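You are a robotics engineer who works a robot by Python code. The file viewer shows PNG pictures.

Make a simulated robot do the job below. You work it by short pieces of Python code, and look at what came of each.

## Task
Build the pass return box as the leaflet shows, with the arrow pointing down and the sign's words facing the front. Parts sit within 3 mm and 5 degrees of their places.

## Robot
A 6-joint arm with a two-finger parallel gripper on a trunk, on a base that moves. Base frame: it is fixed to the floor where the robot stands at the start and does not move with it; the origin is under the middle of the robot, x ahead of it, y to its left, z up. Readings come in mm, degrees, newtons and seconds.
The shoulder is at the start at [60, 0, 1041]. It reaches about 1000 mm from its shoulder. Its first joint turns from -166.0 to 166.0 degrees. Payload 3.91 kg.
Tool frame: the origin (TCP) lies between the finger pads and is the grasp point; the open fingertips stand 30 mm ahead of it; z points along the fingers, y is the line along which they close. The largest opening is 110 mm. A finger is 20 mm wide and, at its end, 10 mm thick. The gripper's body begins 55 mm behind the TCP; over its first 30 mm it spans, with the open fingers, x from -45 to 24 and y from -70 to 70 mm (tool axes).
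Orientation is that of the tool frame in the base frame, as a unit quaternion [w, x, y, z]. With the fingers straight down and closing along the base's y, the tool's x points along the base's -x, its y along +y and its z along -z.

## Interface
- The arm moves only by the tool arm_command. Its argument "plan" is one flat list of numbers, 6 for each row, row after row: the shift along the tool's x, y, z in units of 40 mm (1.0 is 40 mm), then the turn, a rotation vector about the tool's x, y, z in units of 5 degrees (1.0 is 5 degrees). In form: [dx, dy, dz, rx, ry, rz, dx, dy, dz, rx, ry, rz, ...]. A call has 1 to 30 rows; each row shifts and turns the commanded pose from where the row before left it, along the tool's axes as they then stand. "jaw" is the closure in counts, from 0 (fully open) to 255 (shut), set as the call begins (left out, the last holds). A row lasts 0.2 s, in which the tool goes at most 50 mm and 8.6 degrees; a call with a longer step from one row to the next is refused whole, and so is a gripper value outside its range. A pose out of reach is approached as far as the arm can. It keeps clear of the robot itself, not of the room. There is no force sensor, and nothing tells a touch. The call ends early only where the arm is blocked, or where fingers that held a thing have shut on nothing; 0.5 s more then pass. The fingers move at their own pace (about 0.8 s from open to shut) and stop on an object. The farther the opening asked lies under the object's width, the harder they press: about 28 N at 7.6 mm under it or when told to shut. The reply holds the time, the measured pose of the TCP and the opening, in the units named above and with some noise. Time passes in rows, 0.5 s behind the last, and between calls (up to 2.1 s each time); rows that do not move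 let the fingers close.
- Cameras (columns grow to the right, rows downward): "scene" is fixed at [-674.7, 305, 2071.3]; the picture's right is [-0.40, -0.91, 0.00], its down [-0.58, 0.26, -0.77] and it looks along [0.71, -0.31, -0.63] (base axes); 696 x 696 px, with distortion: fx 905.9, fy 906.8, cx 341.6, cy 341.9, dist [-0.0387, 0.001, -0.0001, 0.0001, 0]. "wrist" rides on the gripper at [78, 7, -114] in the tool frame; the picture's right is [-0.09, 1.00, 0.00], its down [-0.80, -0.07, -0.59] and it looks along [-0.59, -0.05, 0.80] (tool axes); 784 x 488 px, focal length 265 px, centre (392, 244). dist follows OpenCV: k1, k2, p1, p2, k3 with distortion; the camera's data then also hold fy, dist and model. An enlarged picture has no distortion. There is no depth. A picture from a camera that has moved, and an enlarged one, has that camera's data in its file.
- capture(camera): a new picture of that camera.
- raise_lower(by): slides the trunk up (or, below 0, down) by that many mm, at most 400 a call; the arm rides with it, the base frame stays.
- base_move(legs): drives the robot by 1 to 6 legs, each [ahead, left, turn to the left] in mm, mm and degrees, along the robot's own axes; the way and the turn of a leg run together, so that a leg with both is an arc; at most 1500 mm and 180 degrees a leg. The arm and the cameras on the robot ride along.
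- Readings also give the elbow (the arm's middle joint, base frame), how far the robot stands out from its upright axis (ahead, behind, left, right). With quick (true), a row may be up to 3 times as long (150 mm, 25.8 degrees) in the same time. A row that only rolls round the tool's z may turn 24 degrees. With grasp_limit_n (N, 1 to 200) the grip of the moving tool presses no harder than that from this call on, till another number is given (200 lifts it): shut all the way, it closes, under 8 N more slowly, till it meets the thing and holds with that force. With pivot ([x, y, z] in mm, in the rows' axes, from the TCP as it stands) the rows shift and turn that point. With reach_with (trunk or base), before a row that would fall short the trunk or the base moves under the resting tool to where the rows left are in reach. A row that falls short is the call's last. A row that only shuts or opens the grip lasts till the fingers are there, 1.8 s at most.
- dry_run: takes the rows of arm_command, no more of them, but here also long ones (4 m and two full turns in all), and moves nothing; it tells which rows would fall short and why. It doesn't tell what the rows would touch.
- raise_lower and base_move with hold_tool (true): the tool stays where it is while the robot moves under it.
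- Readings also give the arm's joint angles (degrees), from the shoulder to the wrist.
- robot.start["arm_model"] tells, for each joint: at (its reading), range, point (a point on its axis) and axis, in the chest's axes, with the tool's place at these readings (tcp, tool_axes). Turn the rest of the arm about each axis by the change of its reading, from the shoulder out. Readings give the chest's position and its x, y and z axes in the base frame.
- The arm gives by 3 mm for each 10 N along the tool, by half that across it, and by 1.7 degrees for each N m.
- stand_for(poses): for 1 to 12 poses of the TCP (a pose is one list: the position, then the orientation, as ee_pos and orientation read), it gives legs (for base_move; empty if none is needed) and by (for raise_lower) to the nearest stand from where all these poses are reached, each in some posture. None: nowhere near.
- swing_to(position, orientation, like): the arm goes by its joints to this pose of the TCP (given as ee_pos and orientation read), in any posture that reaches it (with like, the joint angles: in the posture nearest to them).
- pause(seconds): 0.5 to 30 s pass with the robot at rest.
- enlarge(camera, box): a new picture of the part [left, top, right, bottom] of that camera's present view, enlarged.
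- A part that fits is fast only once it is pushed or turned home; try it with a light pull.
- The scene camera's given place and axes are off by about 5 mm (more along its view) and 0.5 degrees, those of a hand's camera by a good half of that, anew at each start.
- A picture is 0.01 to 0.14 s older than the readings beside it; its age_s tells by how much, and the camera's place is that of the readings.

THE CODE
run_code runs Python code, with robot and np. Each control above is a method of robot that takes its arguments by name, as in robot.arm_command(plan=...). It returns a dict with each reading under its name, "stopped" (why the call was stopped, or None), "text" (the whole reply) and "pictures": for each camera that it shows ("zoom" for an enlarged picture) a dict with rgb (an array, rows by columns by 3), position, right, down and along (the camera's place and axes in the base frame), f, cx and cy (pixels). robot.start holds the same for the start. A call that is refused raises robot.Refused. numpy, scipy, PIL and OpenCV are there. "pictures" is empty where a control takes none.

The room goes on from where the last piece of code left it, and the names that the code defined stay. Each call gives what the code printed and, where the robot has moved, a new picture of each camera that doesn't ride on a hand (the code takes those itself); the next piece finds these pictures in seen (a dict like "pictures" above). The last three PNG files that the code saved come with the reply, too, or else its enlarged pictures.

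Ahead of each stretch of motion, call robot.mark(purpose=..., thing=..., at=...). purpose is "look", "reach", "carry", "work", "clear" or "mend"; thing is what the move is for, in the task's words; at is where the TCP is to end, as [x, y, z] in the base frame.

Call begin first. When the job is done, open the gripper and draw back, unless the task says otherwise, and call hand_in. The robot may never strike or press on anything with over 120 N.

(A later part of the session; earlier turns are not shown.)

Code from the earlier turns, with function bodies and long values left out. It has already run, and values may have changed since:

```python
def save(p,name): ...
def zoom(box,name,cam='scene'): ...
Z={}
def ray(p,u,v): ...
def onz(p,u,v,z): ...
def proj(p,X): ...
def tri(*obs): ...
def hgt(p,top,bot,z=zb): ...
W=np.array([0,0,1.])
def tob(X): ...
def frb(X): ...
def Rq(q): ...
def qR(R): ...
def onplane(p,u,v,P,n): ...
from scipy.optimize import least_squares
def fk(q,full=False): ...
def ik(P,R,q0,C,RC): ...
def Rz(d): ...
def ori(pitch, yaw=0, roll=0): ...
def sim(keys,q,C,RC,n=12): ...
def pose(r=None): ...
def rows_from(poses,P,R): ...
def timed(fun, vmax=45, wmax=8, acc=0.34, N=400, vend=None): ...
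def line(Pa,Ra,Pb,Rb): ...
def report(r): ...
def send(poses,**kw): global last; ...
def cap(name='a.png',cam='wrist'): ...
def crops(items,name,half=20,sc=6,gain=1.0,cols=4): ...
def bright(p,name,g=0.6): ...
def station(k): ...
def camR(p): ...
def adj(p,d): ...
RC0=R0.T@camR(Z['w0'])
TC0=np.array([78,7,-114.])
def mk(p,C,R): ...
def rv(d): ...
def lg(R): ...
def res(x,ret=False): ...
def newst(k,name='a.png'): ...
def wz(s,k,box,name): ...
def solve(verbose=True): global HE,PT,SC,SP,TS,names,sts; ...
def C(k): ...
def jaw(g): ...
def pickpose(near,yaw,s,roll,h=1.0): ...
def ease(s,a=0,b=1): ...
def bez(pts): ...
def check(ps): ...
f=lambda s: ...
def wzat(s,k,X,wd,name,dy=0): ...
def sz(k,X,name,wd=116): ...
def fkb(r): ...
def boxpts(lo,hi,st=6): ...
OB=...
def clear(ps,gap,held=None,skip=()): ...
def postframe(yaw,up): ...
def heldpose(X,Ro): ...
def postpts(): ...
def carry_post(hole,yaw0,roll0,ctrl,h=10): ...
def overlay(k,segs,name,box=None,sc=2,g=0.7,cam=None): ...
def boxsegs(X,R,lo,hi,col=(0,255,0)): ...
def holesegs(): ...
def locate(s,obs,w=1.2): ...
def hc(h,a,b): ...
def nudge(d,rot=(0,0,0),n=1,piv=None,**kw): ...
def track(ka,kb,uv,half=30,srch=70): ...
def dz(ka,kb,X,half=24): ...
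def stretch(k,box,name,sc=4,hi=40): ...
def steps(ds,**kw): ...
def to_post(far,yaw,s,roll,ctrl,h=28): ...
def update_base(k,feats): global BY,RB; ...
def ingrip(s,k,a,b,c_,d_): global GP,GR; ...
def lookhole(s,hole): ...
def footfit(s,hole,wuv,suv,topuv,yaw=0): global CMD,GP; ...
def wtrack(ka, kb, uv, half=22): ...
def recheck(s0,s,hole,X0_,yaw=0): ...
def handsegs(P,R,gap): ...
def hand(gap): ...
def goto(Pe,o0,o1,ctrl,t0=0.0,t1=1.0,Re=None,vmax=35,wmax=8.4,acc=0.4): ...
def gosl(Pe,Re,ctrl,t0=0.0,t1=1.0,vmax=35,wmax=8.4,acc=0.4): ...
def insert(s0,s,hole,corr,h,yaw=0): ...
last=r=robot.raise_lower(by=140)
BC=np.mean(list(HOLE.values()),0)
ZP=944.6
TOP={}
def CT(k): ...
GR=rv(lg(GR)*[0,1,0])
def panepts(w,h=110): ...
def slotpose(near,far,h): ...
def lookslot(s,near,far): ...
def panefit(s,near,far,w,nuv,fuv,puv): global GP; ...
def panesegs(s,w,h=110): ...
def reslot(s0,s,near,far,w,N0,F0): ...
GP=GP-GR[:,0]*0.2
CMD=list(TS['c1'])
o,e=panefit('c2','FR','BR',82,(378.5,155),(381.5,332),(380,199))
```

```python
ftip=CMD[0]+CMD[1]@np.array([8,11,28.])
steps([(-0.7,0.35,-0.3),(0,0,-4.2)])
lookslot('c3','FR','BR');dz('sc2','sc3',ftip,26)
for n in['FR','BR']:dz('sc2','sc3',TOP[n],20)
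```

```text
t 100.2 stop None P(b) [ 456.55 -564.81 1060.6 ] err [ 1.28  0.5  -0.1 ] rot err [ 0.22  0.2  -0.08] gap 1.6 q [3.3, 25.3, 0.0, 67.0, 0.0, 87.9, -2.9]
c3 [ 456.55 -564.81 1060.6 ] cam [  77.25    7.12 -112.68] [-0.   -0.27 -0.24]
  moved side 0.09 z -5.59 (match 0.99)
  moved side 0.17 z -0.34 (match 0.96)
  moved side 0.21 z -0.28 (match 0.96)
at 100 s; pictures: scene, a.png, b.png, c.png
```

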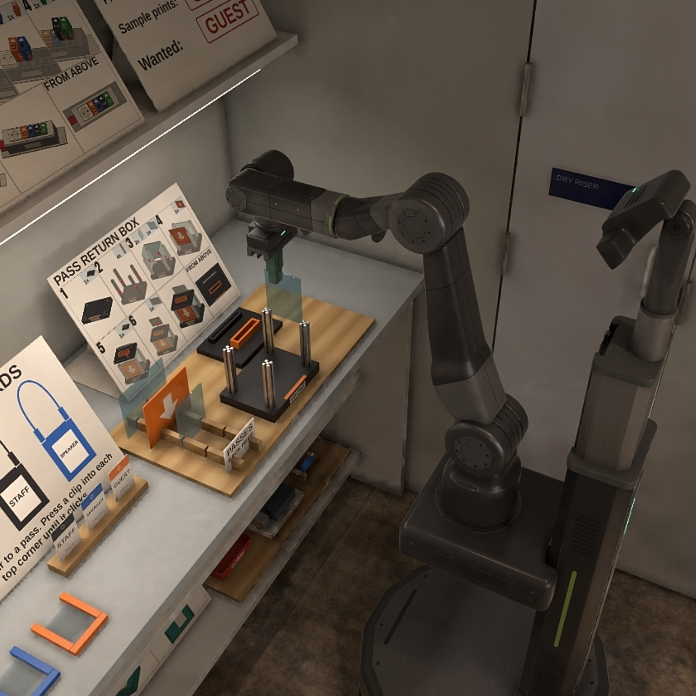

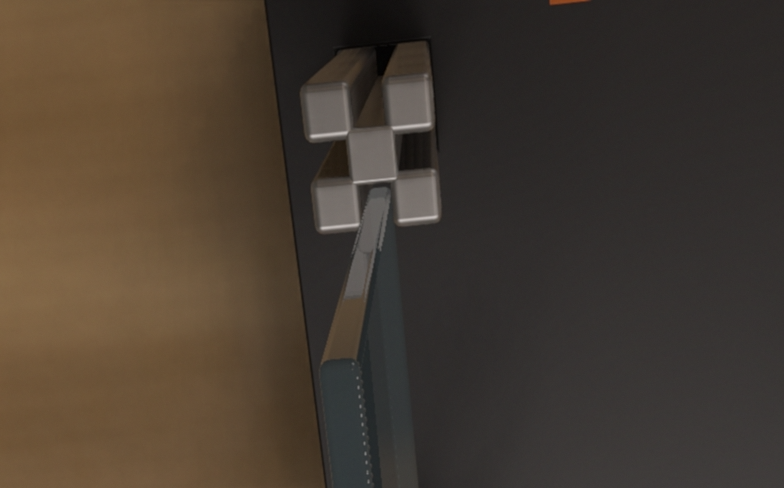

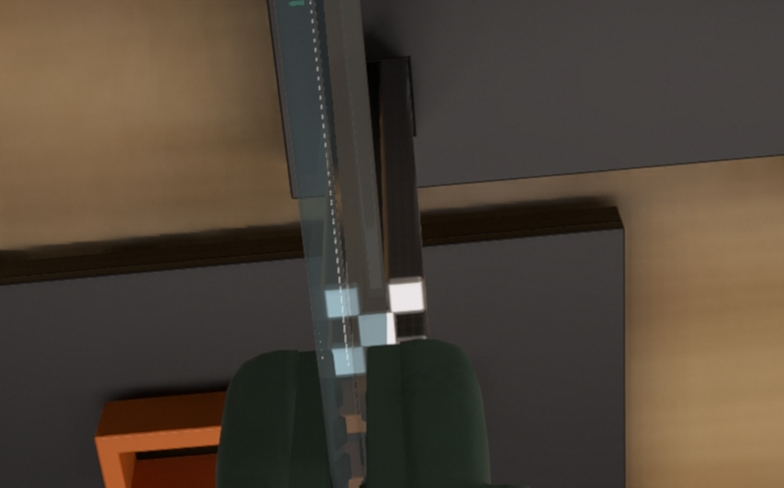

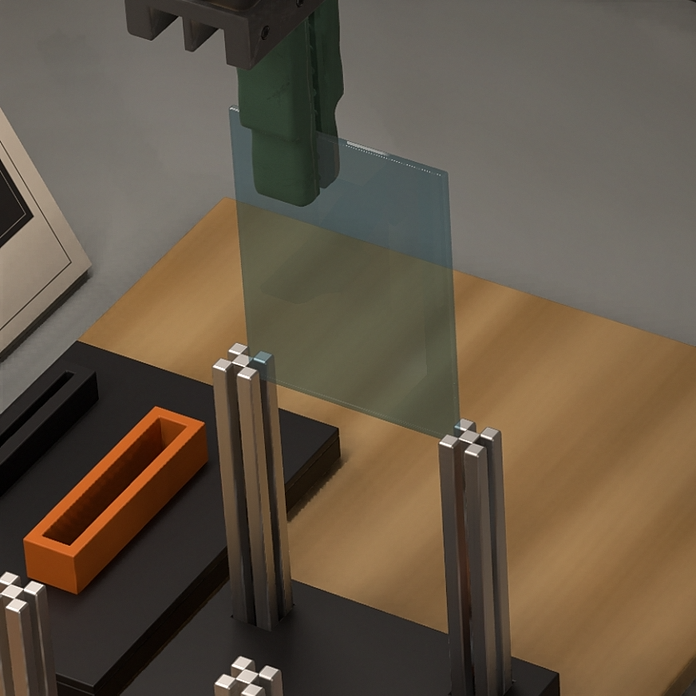

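```python
def slide(d,corr=(0,0),press=3.0):
    Ps,Rs=CMD;Pe=Ps+frb([corr[0],corr[1],-d])
    ps=gosl(Pe,Rs,([(corr[0],corr[1],-5)],[]),vmax=22,acc=0.34)+[(Pe-[0,0,press],Rs)]
    return send(ps)
robot.mark(purpose='work',thing='first side pane',at=(CMD[0]-[0,0,108]).tolist())
slide(108,(0,-0.7))
sz('st1',BC+[0,0,60],'a.png');newst('c4','b.png')
Z['base5']=zoom([213,325,329,441],'d.png');update_base('base5',['bFL','bFR','sBL','sBR','bBL']);save(Z['st1'],'a.png')
```

```text
t 102.0 stop None P(b) [ 456.42 -566.11  951.3 ] err [ 1.16 -0.1   1.6 ] rot err [-0.11 -0.05 -0.08] gap 1.6 q [3.2, 29.7, 0.0, 78.7, -0.1, 71.7, -2.8]
c4 [ 456.42 -566.11  951.3 ] cam [  78.32    8.04 -114.67] [ 0.06 -0.04 -0.07]
bFL [-0.33  0.08] 0.68; bFR [1.54 0.48] 0.99; sBL [ 0.61 -0.25] 0.94; sBR [1.24 0.35] 0.96; bBL [ 1.07 -0.96] 0.93; 
base yaw -0.8374520328718167 {'BR': array([ 484.95, -566.14]), 'FR': array([ 395.25, -564.88]), 'BL': array([ 486.95, -426.76]), 'FL': array([ 397.24, -425.36])}
at 102 s; pictures: scene, b.png, d.png, a.png
```

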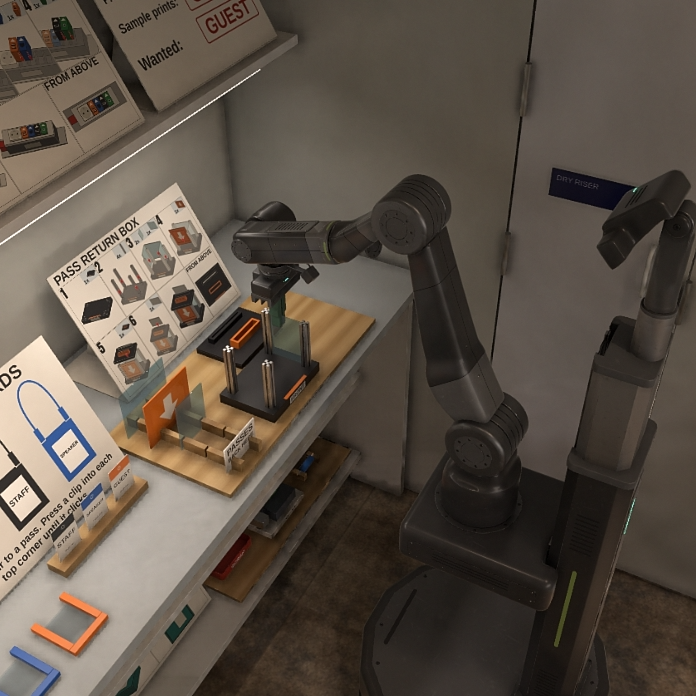

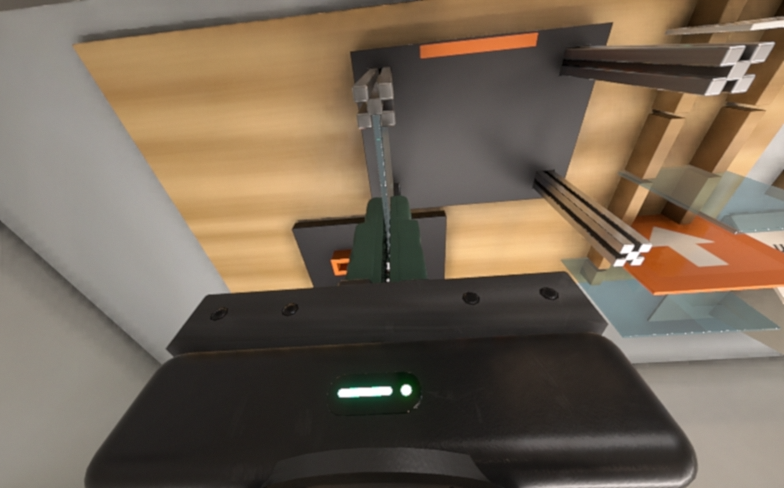

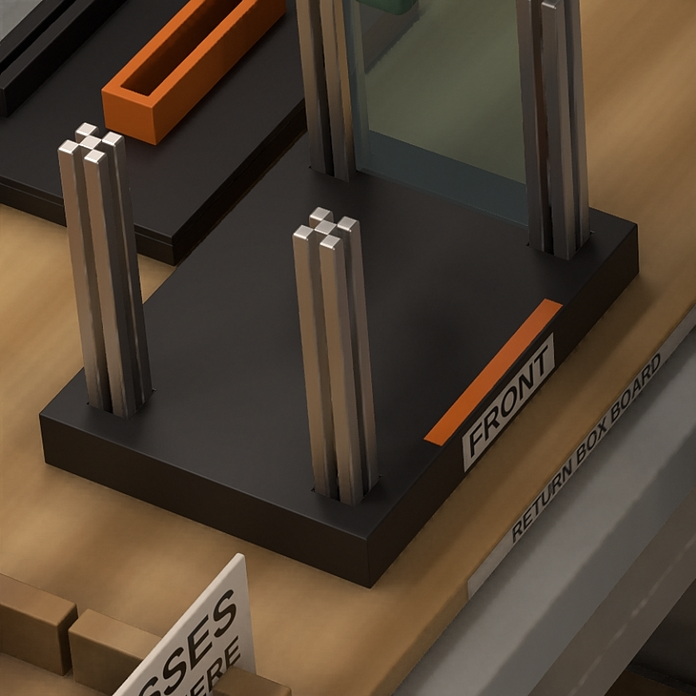

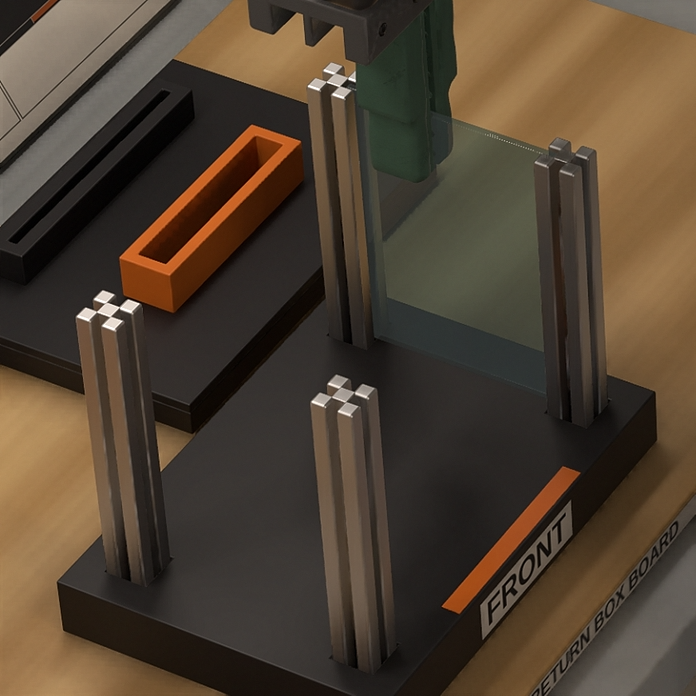

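```python
robot.mark(purpose='clear',thing='first side pane',at=(CMD[0]+[0,0,40]).tolist())
steps([(0,0,1.2),(0,0,0)],jaw=jaw(20))
OB['wR']=((398,-568,832),(482,-563,943))
Pg=frb([496.2,-285.5,930]);Rg=ori(90,-0.55,-90)
ps=gosl(Pg,Rg,([(0,0,70),(0,10,75)],[(-10,-30,90),(0,0,60)]),0.15,0.85,vmax=42);check(ps);clear(ps,20)
robot.mark(purpose='reach',thing='second side pane',at=Pg.tolist())
send(ps)
newst('d1','d.png');wz('d1','d1a',[200,20,600,290],'a.png');wz('d1','d1b',[315,70,446,151],'b.png');sz('st2',BC+[0,0,60],'c.png')
```

```text
t 102.9 stop None P(b) [ 456.76 -566.5   948.7 ] err [ 1.49 -0.49 -2.2 ] rot err [ 0.51  0.34 -0.08] gap 19.8 q [3.5, 30.0, 0.0, 78.6, 0.4, 71.8, -3.3]
15 rows; q min [-26.16  26.3   66.98   0.02  72.84 -63.98   0.  ] max [ 3.41 37.97 77.66  0.05 80.89 -3.18  0.  ] step [3.36 1.98 2.32 0.01 3.7  6.68 0.  ]
every row is in reach
{('hand', 'pBR'): (11.5, 1), ('hand', 'wR'): (5.0, 1), ('hand', 's1'): (5.8, 13)}
t 106.9 stop None P(b) [ 496.58 -285.69  931.3 ] err [ 0.38 -0.19  1.3 ] rot err [ 0.21  0.1  -0.07] gap 19.8 q [-26.1, 38.0, 0.0, 68.8, 0.2, 73.1, -63.9]
d1 [ 496.58 -285.69  931.3 ] cam [  77.03    7.39 -112.86] [ 0.07 -0.21 -0.1 ]
at 107 s; pictures: scene, a.png, b.png, c.png
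```

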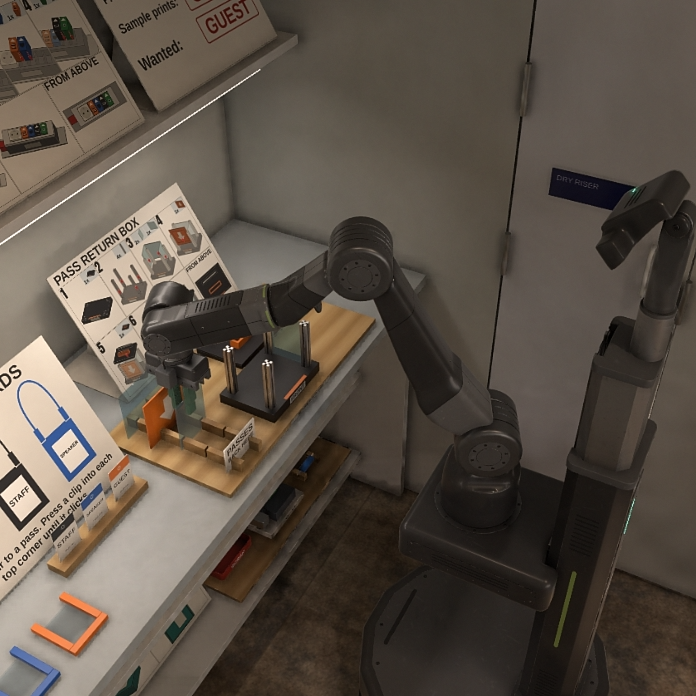

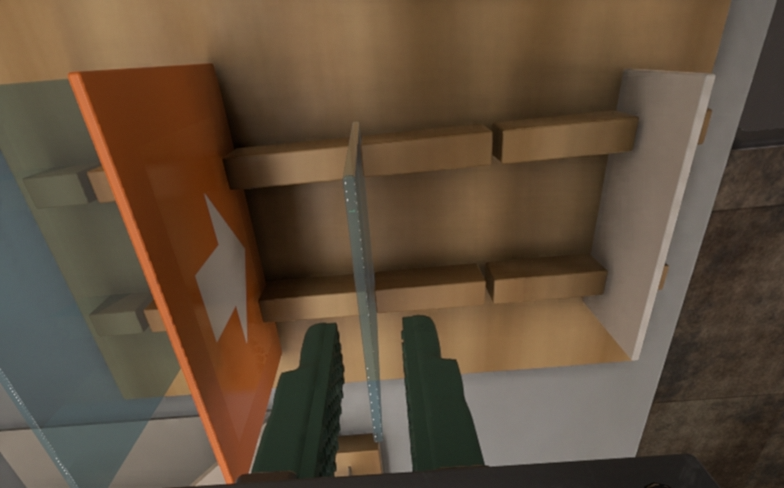

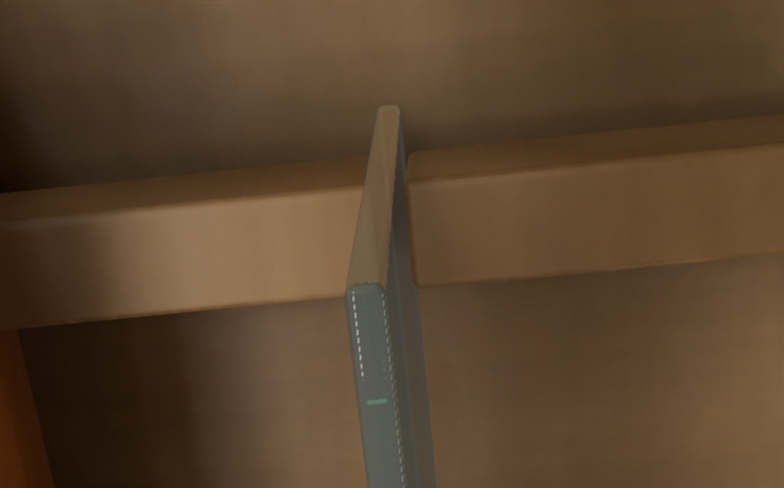

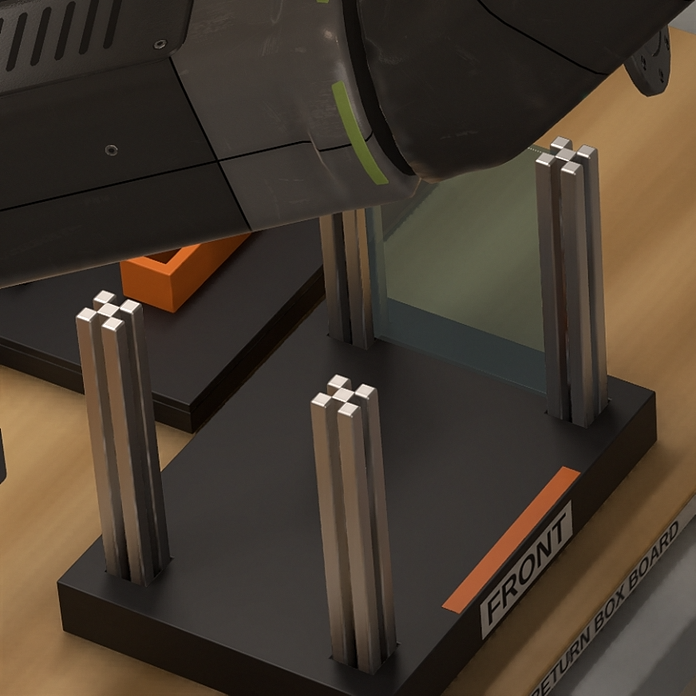

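```python
locate('d1',[('d1a',PT['gR'],710,73),('d1a',PT['gL'],638,360),('d1a',PT['oR'],75,73.5)])
P,R=TS['d1']
for k,uv,z in [('d1b',(366,284),920),('d1a',(378,441),920),('d1b',(389,105),810.5)]:
    X=onz(C(k),*uv,z);print(tob(X),(X-P)@R)
Xb=onz(C('d1b'),389,105,810.5);c=(Xb-P)@R
CMD=list(TS['d1'])
nudge((1.5,0,0),-tob(lg(R@Rg.T)),jaw=255)
if last['finger_gap']>4:steps([(0,0,0)])
GP=np.array([c[0]-41,0,c[2]]);GR=np.eye(3)
Pe,Re=heldpose(*slotpose('FL','BL',8))
OB.pop('s1')
ps=gosl(Pe,Re,([(0,0,90),(0,0,150),(0,0,175),(-10,-20,170)],[(10,20,30),(0,0,25)]),0.3,0.96,vmax=40);check(ps);clear(ps,3,panepts(82),skip=('rail1','rail2'))
newst('d2','d.png');wz('d2','d2b',[315,70,446,151],'b.png')
```

```text
res [ 1.76  1.94 -0.99 -1.62 -0.89 -0.75] true-ee [ 0.16 -0.72  0.16] true-cmd [ 0.54 -0.91  1.46] [ 0.09  0.02 -0.23]
[ 496.14 -342.69  920.  ] [56.31 -0.17 11.37]
[ 497.44 -260.43  920.  ] [-25.97  -0.36  11.5 ]
[ 497.99 -342.84  810.5 ] [ 56.61  -2.06 120.87]
t 107.7 stop None P(b) [ 497.98 -286.66  931.1 ] err [-0.26 -0.25 -0.36] rot err [ 0.26 -0.    0.34] gap 2.1 q [-26.0, 38.2, 0.0, 68.6, 0.2, 73.2, -64.5]
16 rows; q min [-25.77  23.84  53.8    0.06  75.4  -64.61   0.  ] max [-12.67  37.35  67.14   0.09  95.29  13.1    0.  ] step [1.74 1.48 4.33 0.   5.59 7.66 0.  ]
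every row is in reach
{('held', 'board'): (5.3, 0), ('held', 'pBL'): (7.6, 15), ('held', 'pFL'): (7.6, 15)}
d2 [ 497.98 -286.66  931.1 ] cam [  76.34    6.31 -113.04] [ 0.22 -0.02 -0.07]
at 108 s; pictures: scene, d.png, b.png
```

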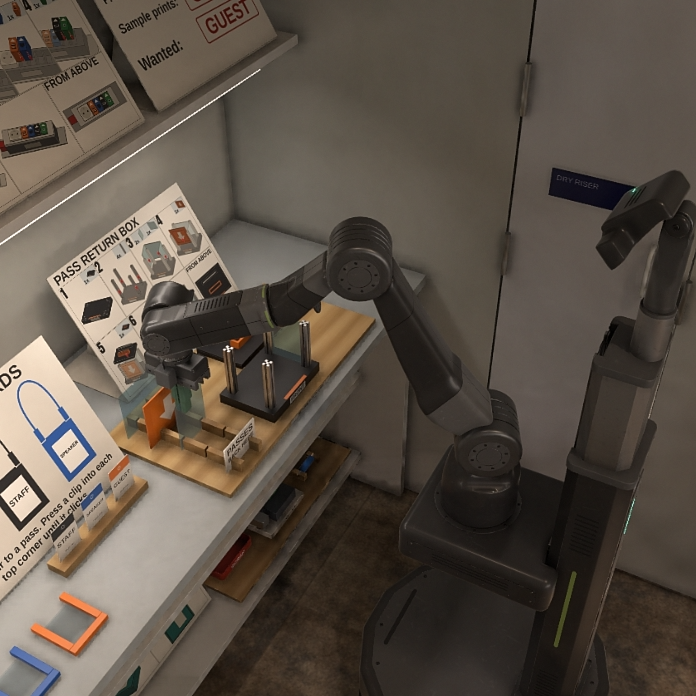

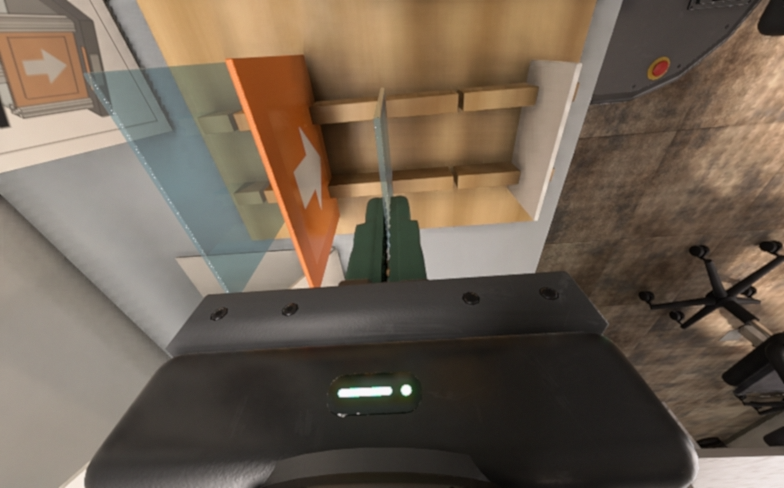

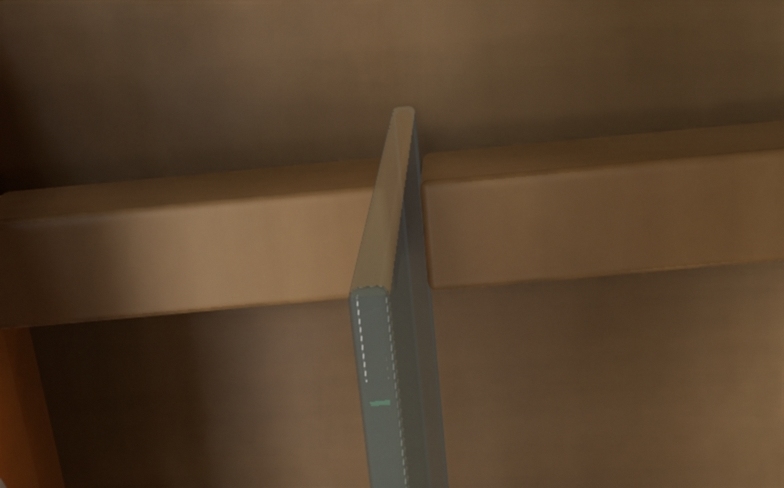

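```python
robot.mark(purpose='carry',thing='second side pane',at=(Pe-[0,0,120]).tolist())
send(ps)
lookslot('e1','FL','BL')
```

```text
t 111.3 stop None P(b) [ 457.63 -425.69 1071.7 ] err [ 0.33  0.24 -1.77] rot err [0.04 0.11 0.36] gap 2.1 q [-13.0, 24.1, 0.0, 66.7, 0.0, 89.2, 13.1]
e1 [ 457.63 -425.69 1071.7 ] cam [  77.03    7.87 -113.75] [-0.1  -0.06 -0.03]
at 111 s; pictures: scene, a.png, b.png, c.png
```

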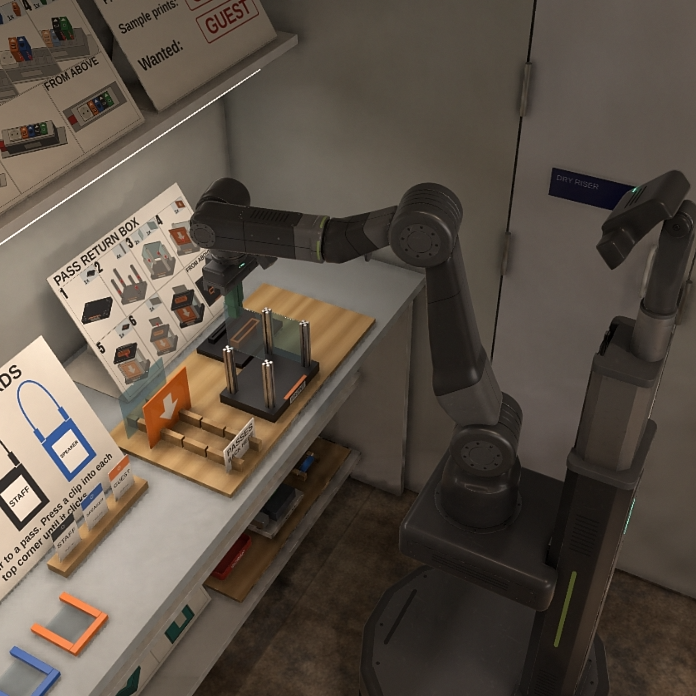

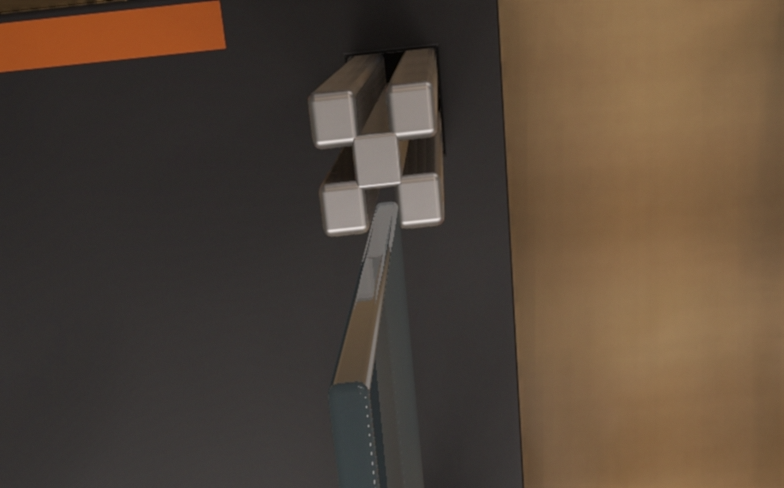

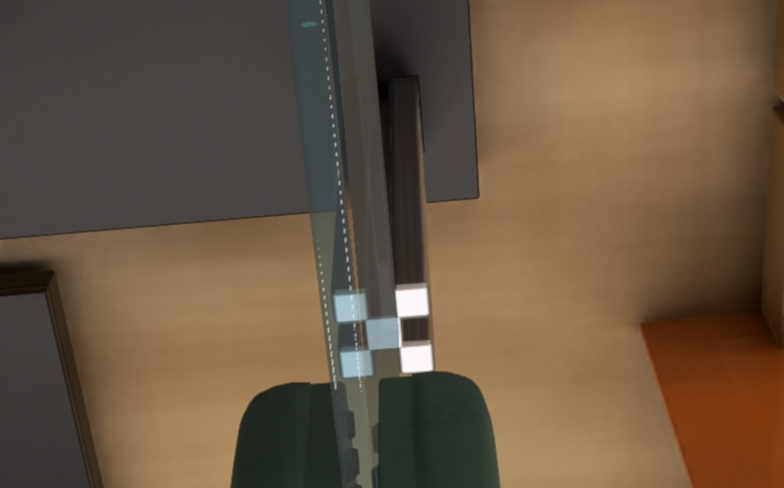

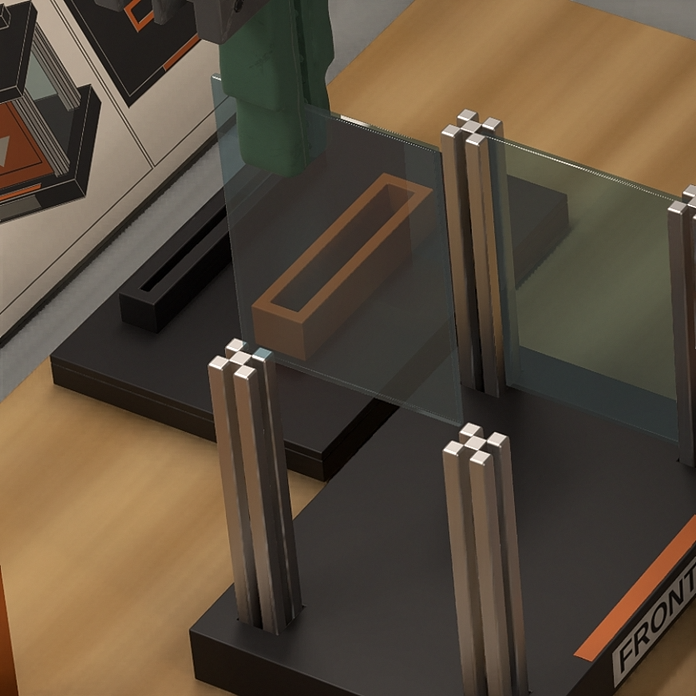

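```python
locate('e1',[('e1n',TOP['FL'],377.5,160),('e1f',TOP['BL'],383,332.5),('e1f',PT['lFL'],46.5,292.5),('e1f',PT['bBL'],479,198),('e1n',PT['sBL'],226,48.5)],w=1.8)
o,e=panefit('e1','FL','BL',82,(377.5,160),(383,332.5),(388,202))
overlay('se1',panesegs('e1',82),'a.png',[190,50,520,470],2.2)
overlay('e1f',panesegs('e1',82),'b.png',[280,220,480,400],4)
overlay('e1n',panesegs('e1',82),'c.png',[240,80,520,420],2.5)
```

```text
res [ 1.24 -0.77  0.58 -0.09 -1.29 -0.12 -0.66 -0.01 -0.38  0.34] true-ee [ 0.01  0.76 -0.19] true-cmd [ 0.34  1.   -1.96] [-0.03  0.13  0.31]
pane corner in tool [ 56.28   0.05 120.87] model [ 56.61   0.   120.87]
near top [ 396.91 -425.25  944.6 ] [ 0.16 -0.4   0.  ] far [ 486.66 -426.67  944.6 ] [ 0.02 -0.23  0.  ] span 89.75780621277401
offset [0.3  1.22 6.08] rot [-0.03  0.13  0.2 ]
at 111 s; pictures: a.png, b.png, c.png
```

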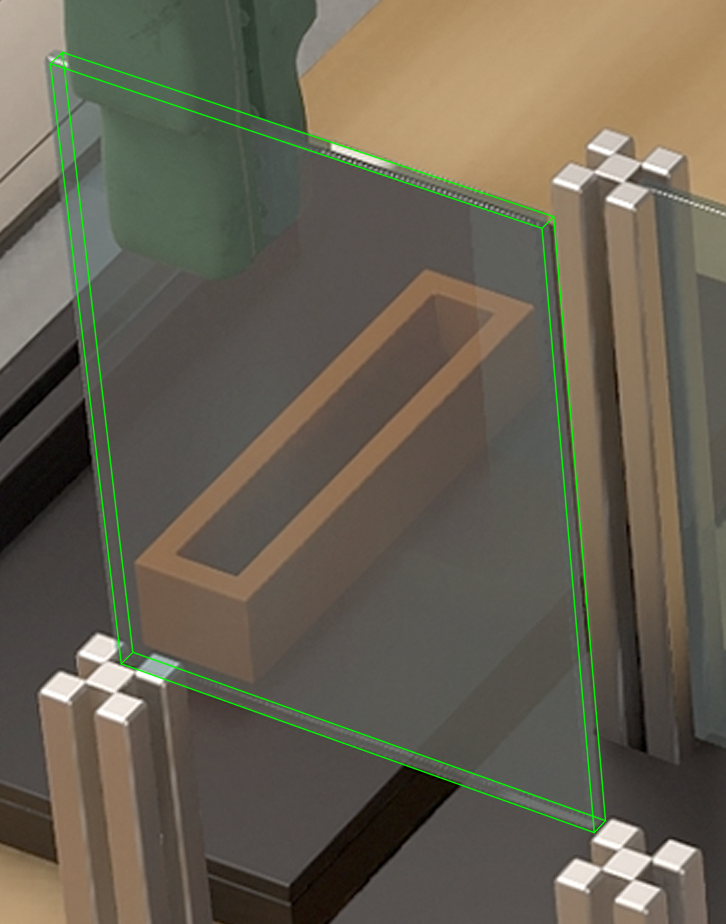

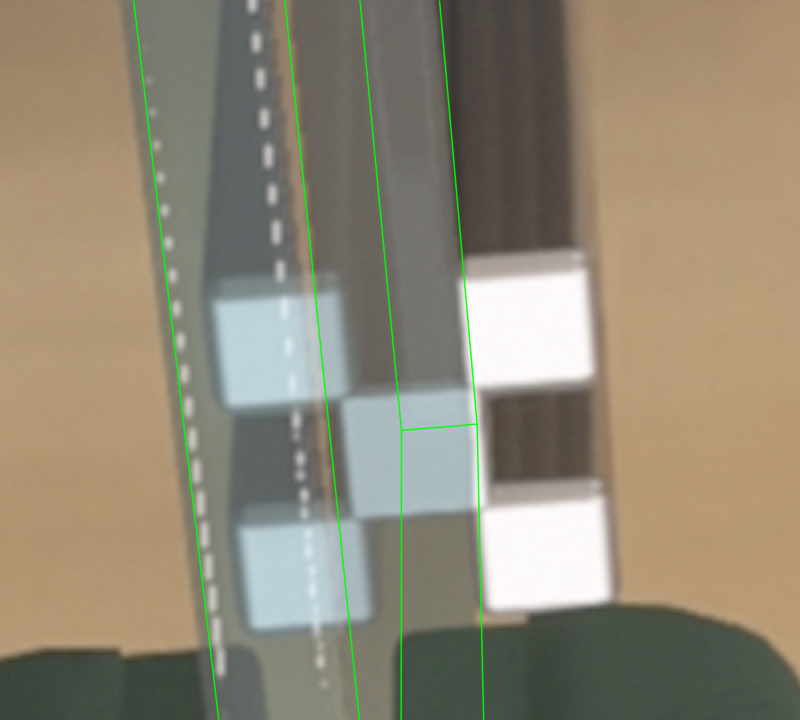

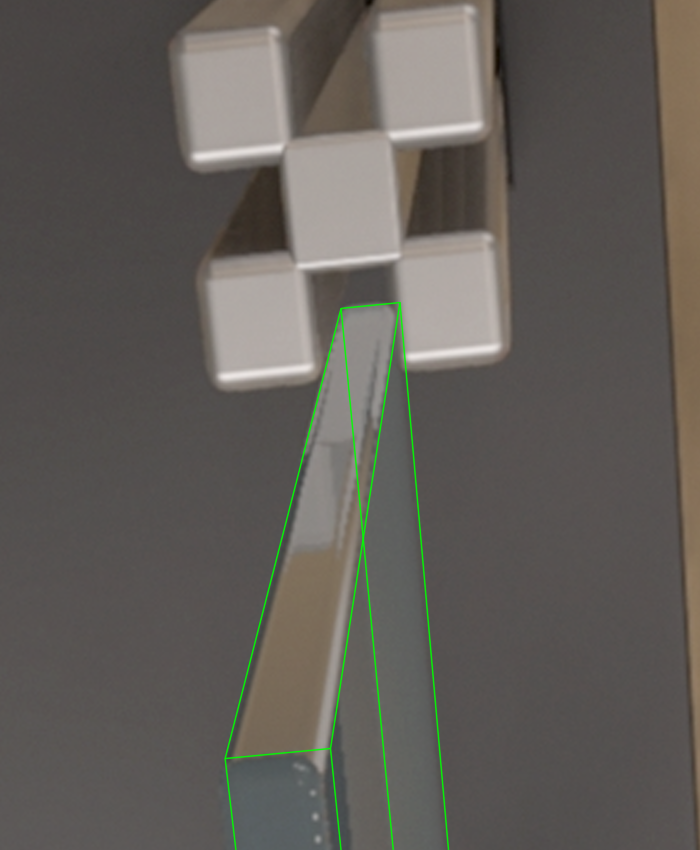

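```python
def reslot(s0,s,near,far,w,N0,F0,seeF=True):
    lookslot(s,near,far);P0_,R0_=TS[s0];Rp=R0_@GR;obs=[]
    L=[('n',N0+Rp@[4.8,4.8,0]),('n',N0+Rp@[4.8,-4.8,0])]
    if seeF:L+=[('f',F0+Rp@[4.8,5.5,0])]
    for sfx,X in L:
        uv=proj(C(s0+sfx),X);d,m=track(s0+sfx,s+sfx,uv,30 if sfx=='n' else 18,20);obs.append((s+sfx,X,*(uv+d)));print(sfx,d,round(m,2),end='; ')
    ft=np.array([8,11,28.]) if tob(R0_[:,1])[1]>0.5 or tob(R0_[:,1])[0]<-0.5 else np.array([8,-11,28.])
    cs=C('s'+s0);uv=proj(cs,P0_+R0_@ft);ds,m=track('s'+s0,'s'+s,uv,26,40);print('scene',ds,m)
    def f(d):
        P,R=CMD[0]+d[:3],CMD[1]@rv(d[3:])
        r=[(proj(mk(Z[k],P+R@(TC0+HE[:3]),R@rv(HE[3:])@RC0),X)-(u,v))/0.8 for k,X,u,v in obs]
        return np.concatenate(r+[(proj(cs,P+R@ft)-uv-ds)/0.5,d[:3]/1.0,d[3:]/0.2])
    q=least_squares(f,np.zeros(6));P,R=TS[s]=(CMD[0]+q.x[:3],CMD[1]@rv(q.x[3:]))
    a,b=(R@GR)[:,0],N0-F0;o=tob(P+R@GP-(N0+F0)/2);yaw=np.degrees(np.arctan2(np.cross(b,a)[2],a@b))
    print('res',q.fun,'\noffset',o,'yaw',yaw)
    overlay(s+'n',panesegs(s,w),'a.png',[280,60,480,260],4)
    if seeF:overlay(s+'f',panesegs(s,w),'b.png',[280,220,480,400],4)
    return o,yaw
N0=onz(C('e1n'),377.5,160,ZP);F0=onz(C('e1f'),383,332.5,ZP)
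CMD=list(TS['e1'])
nudge((-0.4,-1.0,-4.5),(0,-0.05,-0.15),n=2,piv=GP)
o,yaw=reslot('e1','e2','FL','BL',82,N0,F0)
```

```text
t 112.1 stop None P(b) [ 457.89 -424.87 1067.8 ] err [0.75 1.09 0.78] rot err [-0.04  0.07  0.2 ] gap 2.1 q [-12.9, 24.2, 0.0, 67.3, 0.0, 88.5, 12.9]
e2 [ 457.89 -424.87 1067.8 ] cam [  76.95    6.53 -112.61] [ 0.02  0.02 -0.07]
n [ 3.78 -3.48] 0.96; n [ 3.26 -3.61] 0.99; f [ 1.99 -3.22] 0.99; scene [3.67 8.71] 0.893112301826477
res [ 0.36 -0.01 -0.66  0.2   0.38 -0.33  0.09  0.15  0.41  0.09  0.24  0.01  0.3  -1.04] 
offset [ 0.16 -0.03  1.83] yaw 0.2617219602731339
at 112 s; pictures: scene, c.png, a.png, b.png
```

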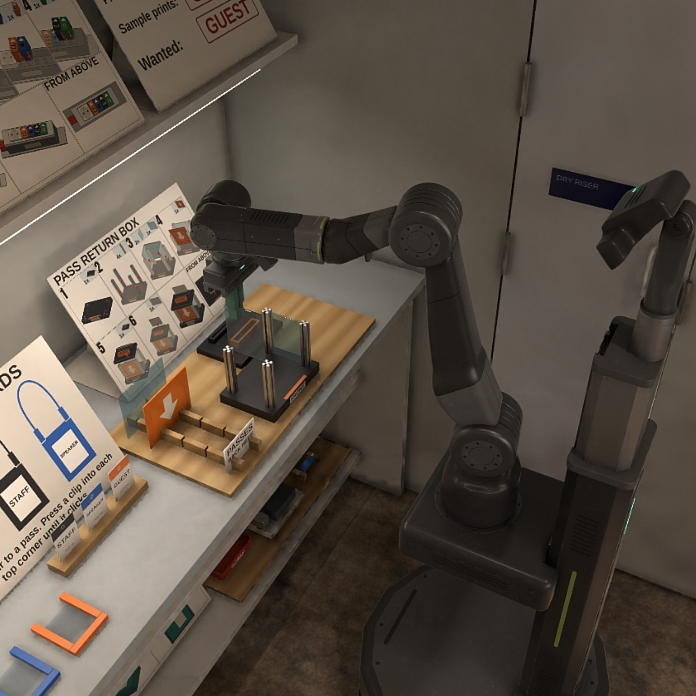

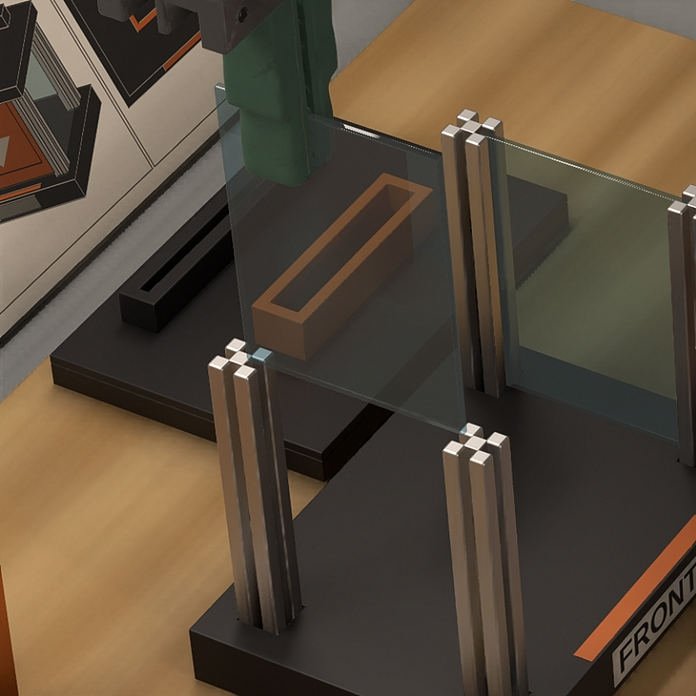

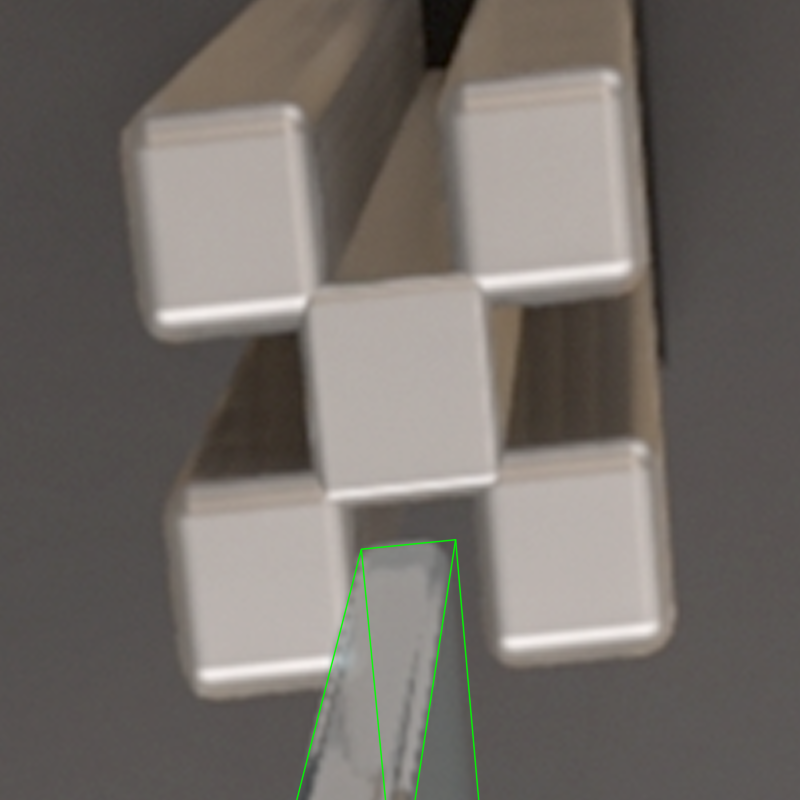

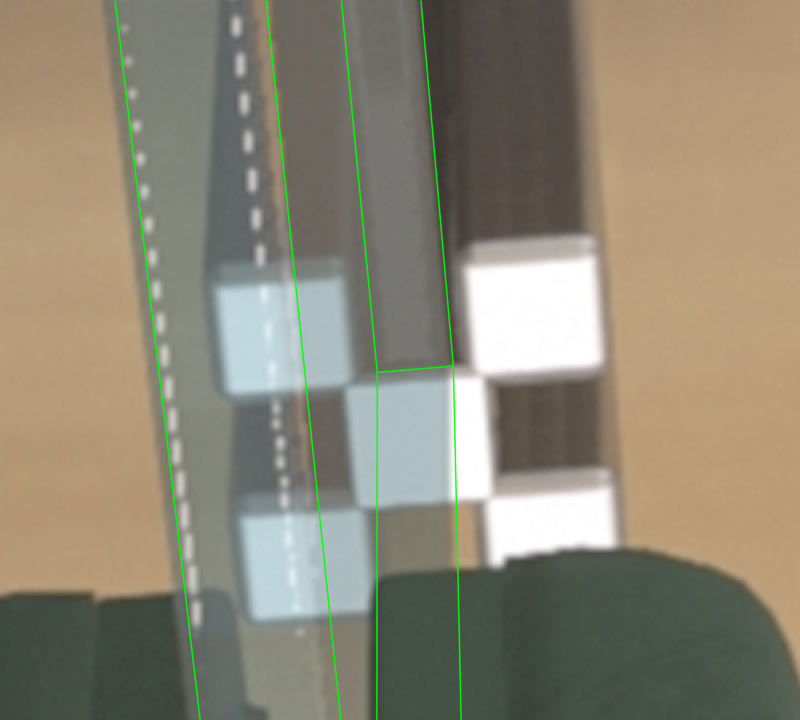

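```python
def enter(s0,s,near,far,corr,h,thing,ft):
    P,R=TS[s0];ftip=P+R@np.array(ft,float)
    steps(([(corr[0],corr[1],-0.3)] if np.hypot(*corr)>0.35 else [])+[((0,0) if np.hypot(*corr)>0.35 else tuple(corr))+(-(h+3.7),)])
    lookslot(s,near,far);o=dz('s'+s0,'s'+s,ftip,26)
    for n in[near,far]:dz('s'+s0,'s'+s,TOP[n],20)
    return o[1]<-(h+2.6)
ok=enter('e2','e3','FL','BL',(-0.25,0.1),1.8,'second side pane',(8,11,28))
if ok:
    robot.mark(purpose='work',thing='second side pane',at=(CMD[0]-[0,0,108]).tolist())
    slide(108.3)
    newst('e4','b.png');sz('st3',BC+[0,0,60],'a.png')
```

```text
t 112.7 stop None P(b) [ 457.22 -426.38 1060.5 ] err [ 0.33 -0.51 -1.02] rot err [-0.04  0.07  0.2 ] gap 2.1 q [-12.9, 24.2, 0.0, 68.4, 0.0, 87.5, 12.9]
e3 [ 457.22 -426.38 1060.5 ] cam [  77.21    6.85 -114.11] [-0.03  0.08 -0.13]
  moved side -0.71 z -6.28 (match 0.88)
  moved side -0.08 z -0.02 (match 0.98)
  moved side -0.01 z 0.00 (match 0.99)
t 114.4 stop None P(b) [ 457.97 -427.86  955.7 ] err [ 1.09 -1.99  5.48] rot err [ 0.24 -0.16  0.2 ] gap 2.1 q [-12.6, 28.8, 0.0, 79.6, 0.3, 71.5, 12.6]
e4 [ 457.97 -427.86  955.7 ] cam [  76.36    7.47 -111.87] [ 0.2  -0.1  -0.09]
at 114 s; pictures: scene, c.png, b.png, a.png
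```

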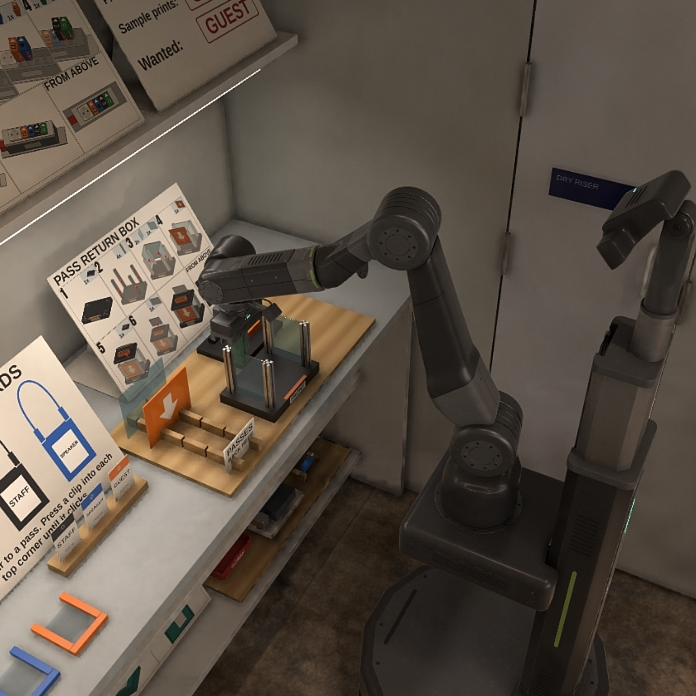

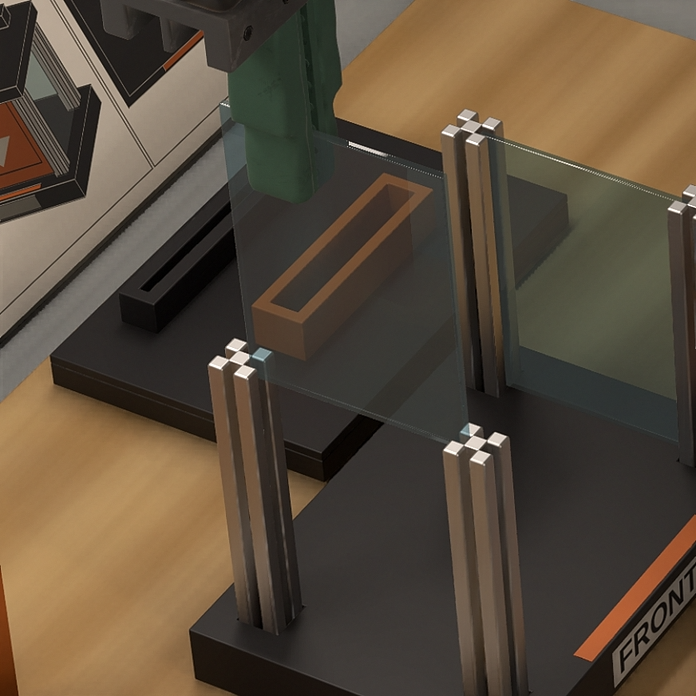

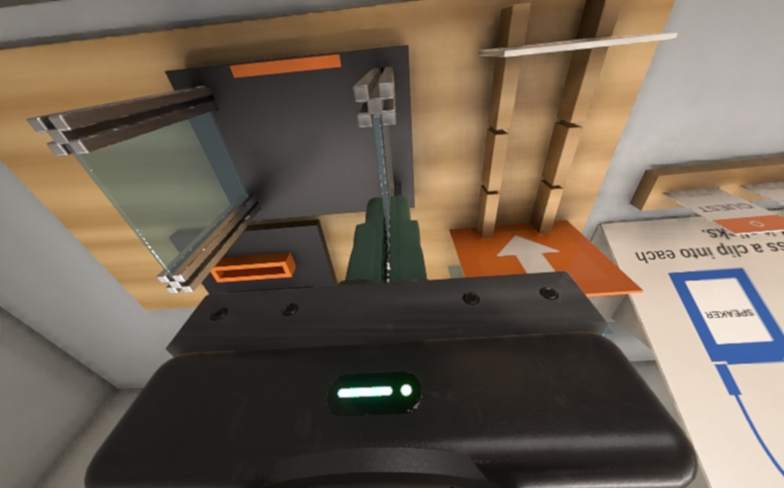

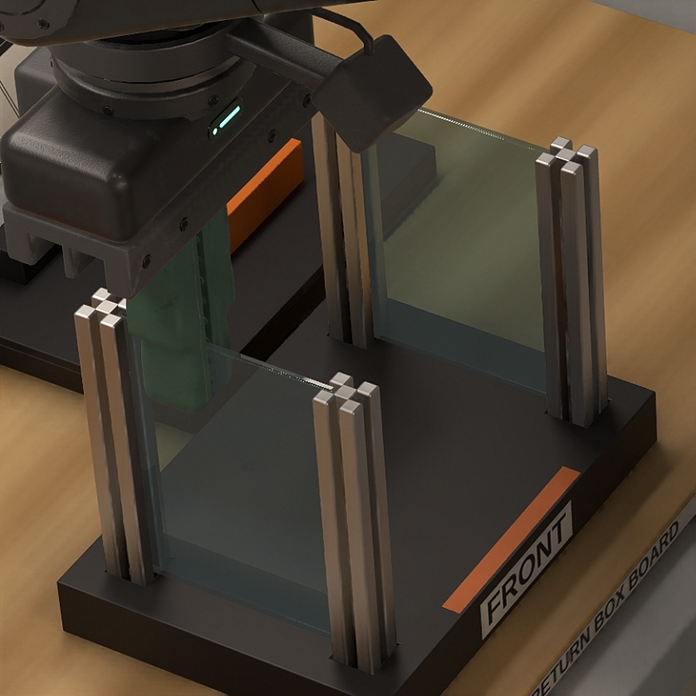

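```python
robot.mark(purpose='clear',thing='second side pane',at=(CMD[0]+[0,0,40]).tolist())
steps([(0,0,2.8),(0,0,0)],jaw=jaw(20))
OB['wL']=((400,-429,832),(484,-423,943));OB['shelf']=((650,-1050,1285),(900,400,1700))
Pg=frb([608.3,-297,930]);Rg=ori(90,-0.55,-90)
ps=gosl(Pg,Rg,([(0,0,60),(5,5,70)],[(-10,-15,80),(0,0,55)]),0.15,0.85,vmax=42);check(ps);clear(ps,20)
robot.mark(purpose='reach',thing='back pane',at=Pg.tolist())
send(ps)
newst('f1','d.png');wz('f1','f1a',[200,20,640,294],'a.png');wz('f1','f1b',[315,40,446,121],'b.png');sz('st4',BC+[0,0,50],'c.png')
```

```text
t 115.1 stop None P(b) [ 458.7  -426.27  954.2 ] err [ 1.82 -0.4   1.18] rot err [ 0.24 -0.16  0.2 ] gap 20.1 q [-12.8, 28.8, 0.0, 79.8, 0.2, 71.4, 12.8]
15 rows; q min [-20.93  27.49  42.58   0.04  73.8  -69.15   0.  ] max [-12.85  51.95  78.34   0.05  88.24  13.1    0.  ] step [0.88 2.7  3.82 0.   3.55 7.47 0.  ]
every row is in reach
{('hand', 'pBL'): (10.0, 1), ('hand', 'wL'): (5.8, 1), ('hand', 'back'): (4.6, 13)}
t 118.6 stop None P(b) [ 608.01 -296.73  930.9 ] err [-0.29  0.27  0.9 ] rot err [ 0.1   0.05 -0.17] gap 20.1 q [-20.9, 51.9, 0.0, 44.1, 0.4, 83.9, -69.1]
f1 [ 608.01 -296.73  930.9 ] cam [  77.73    4.88 -112.14] [-0.24  0.08 -0.08]
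at 119 s; pictures: scene, a.png, b.png, c.png
```

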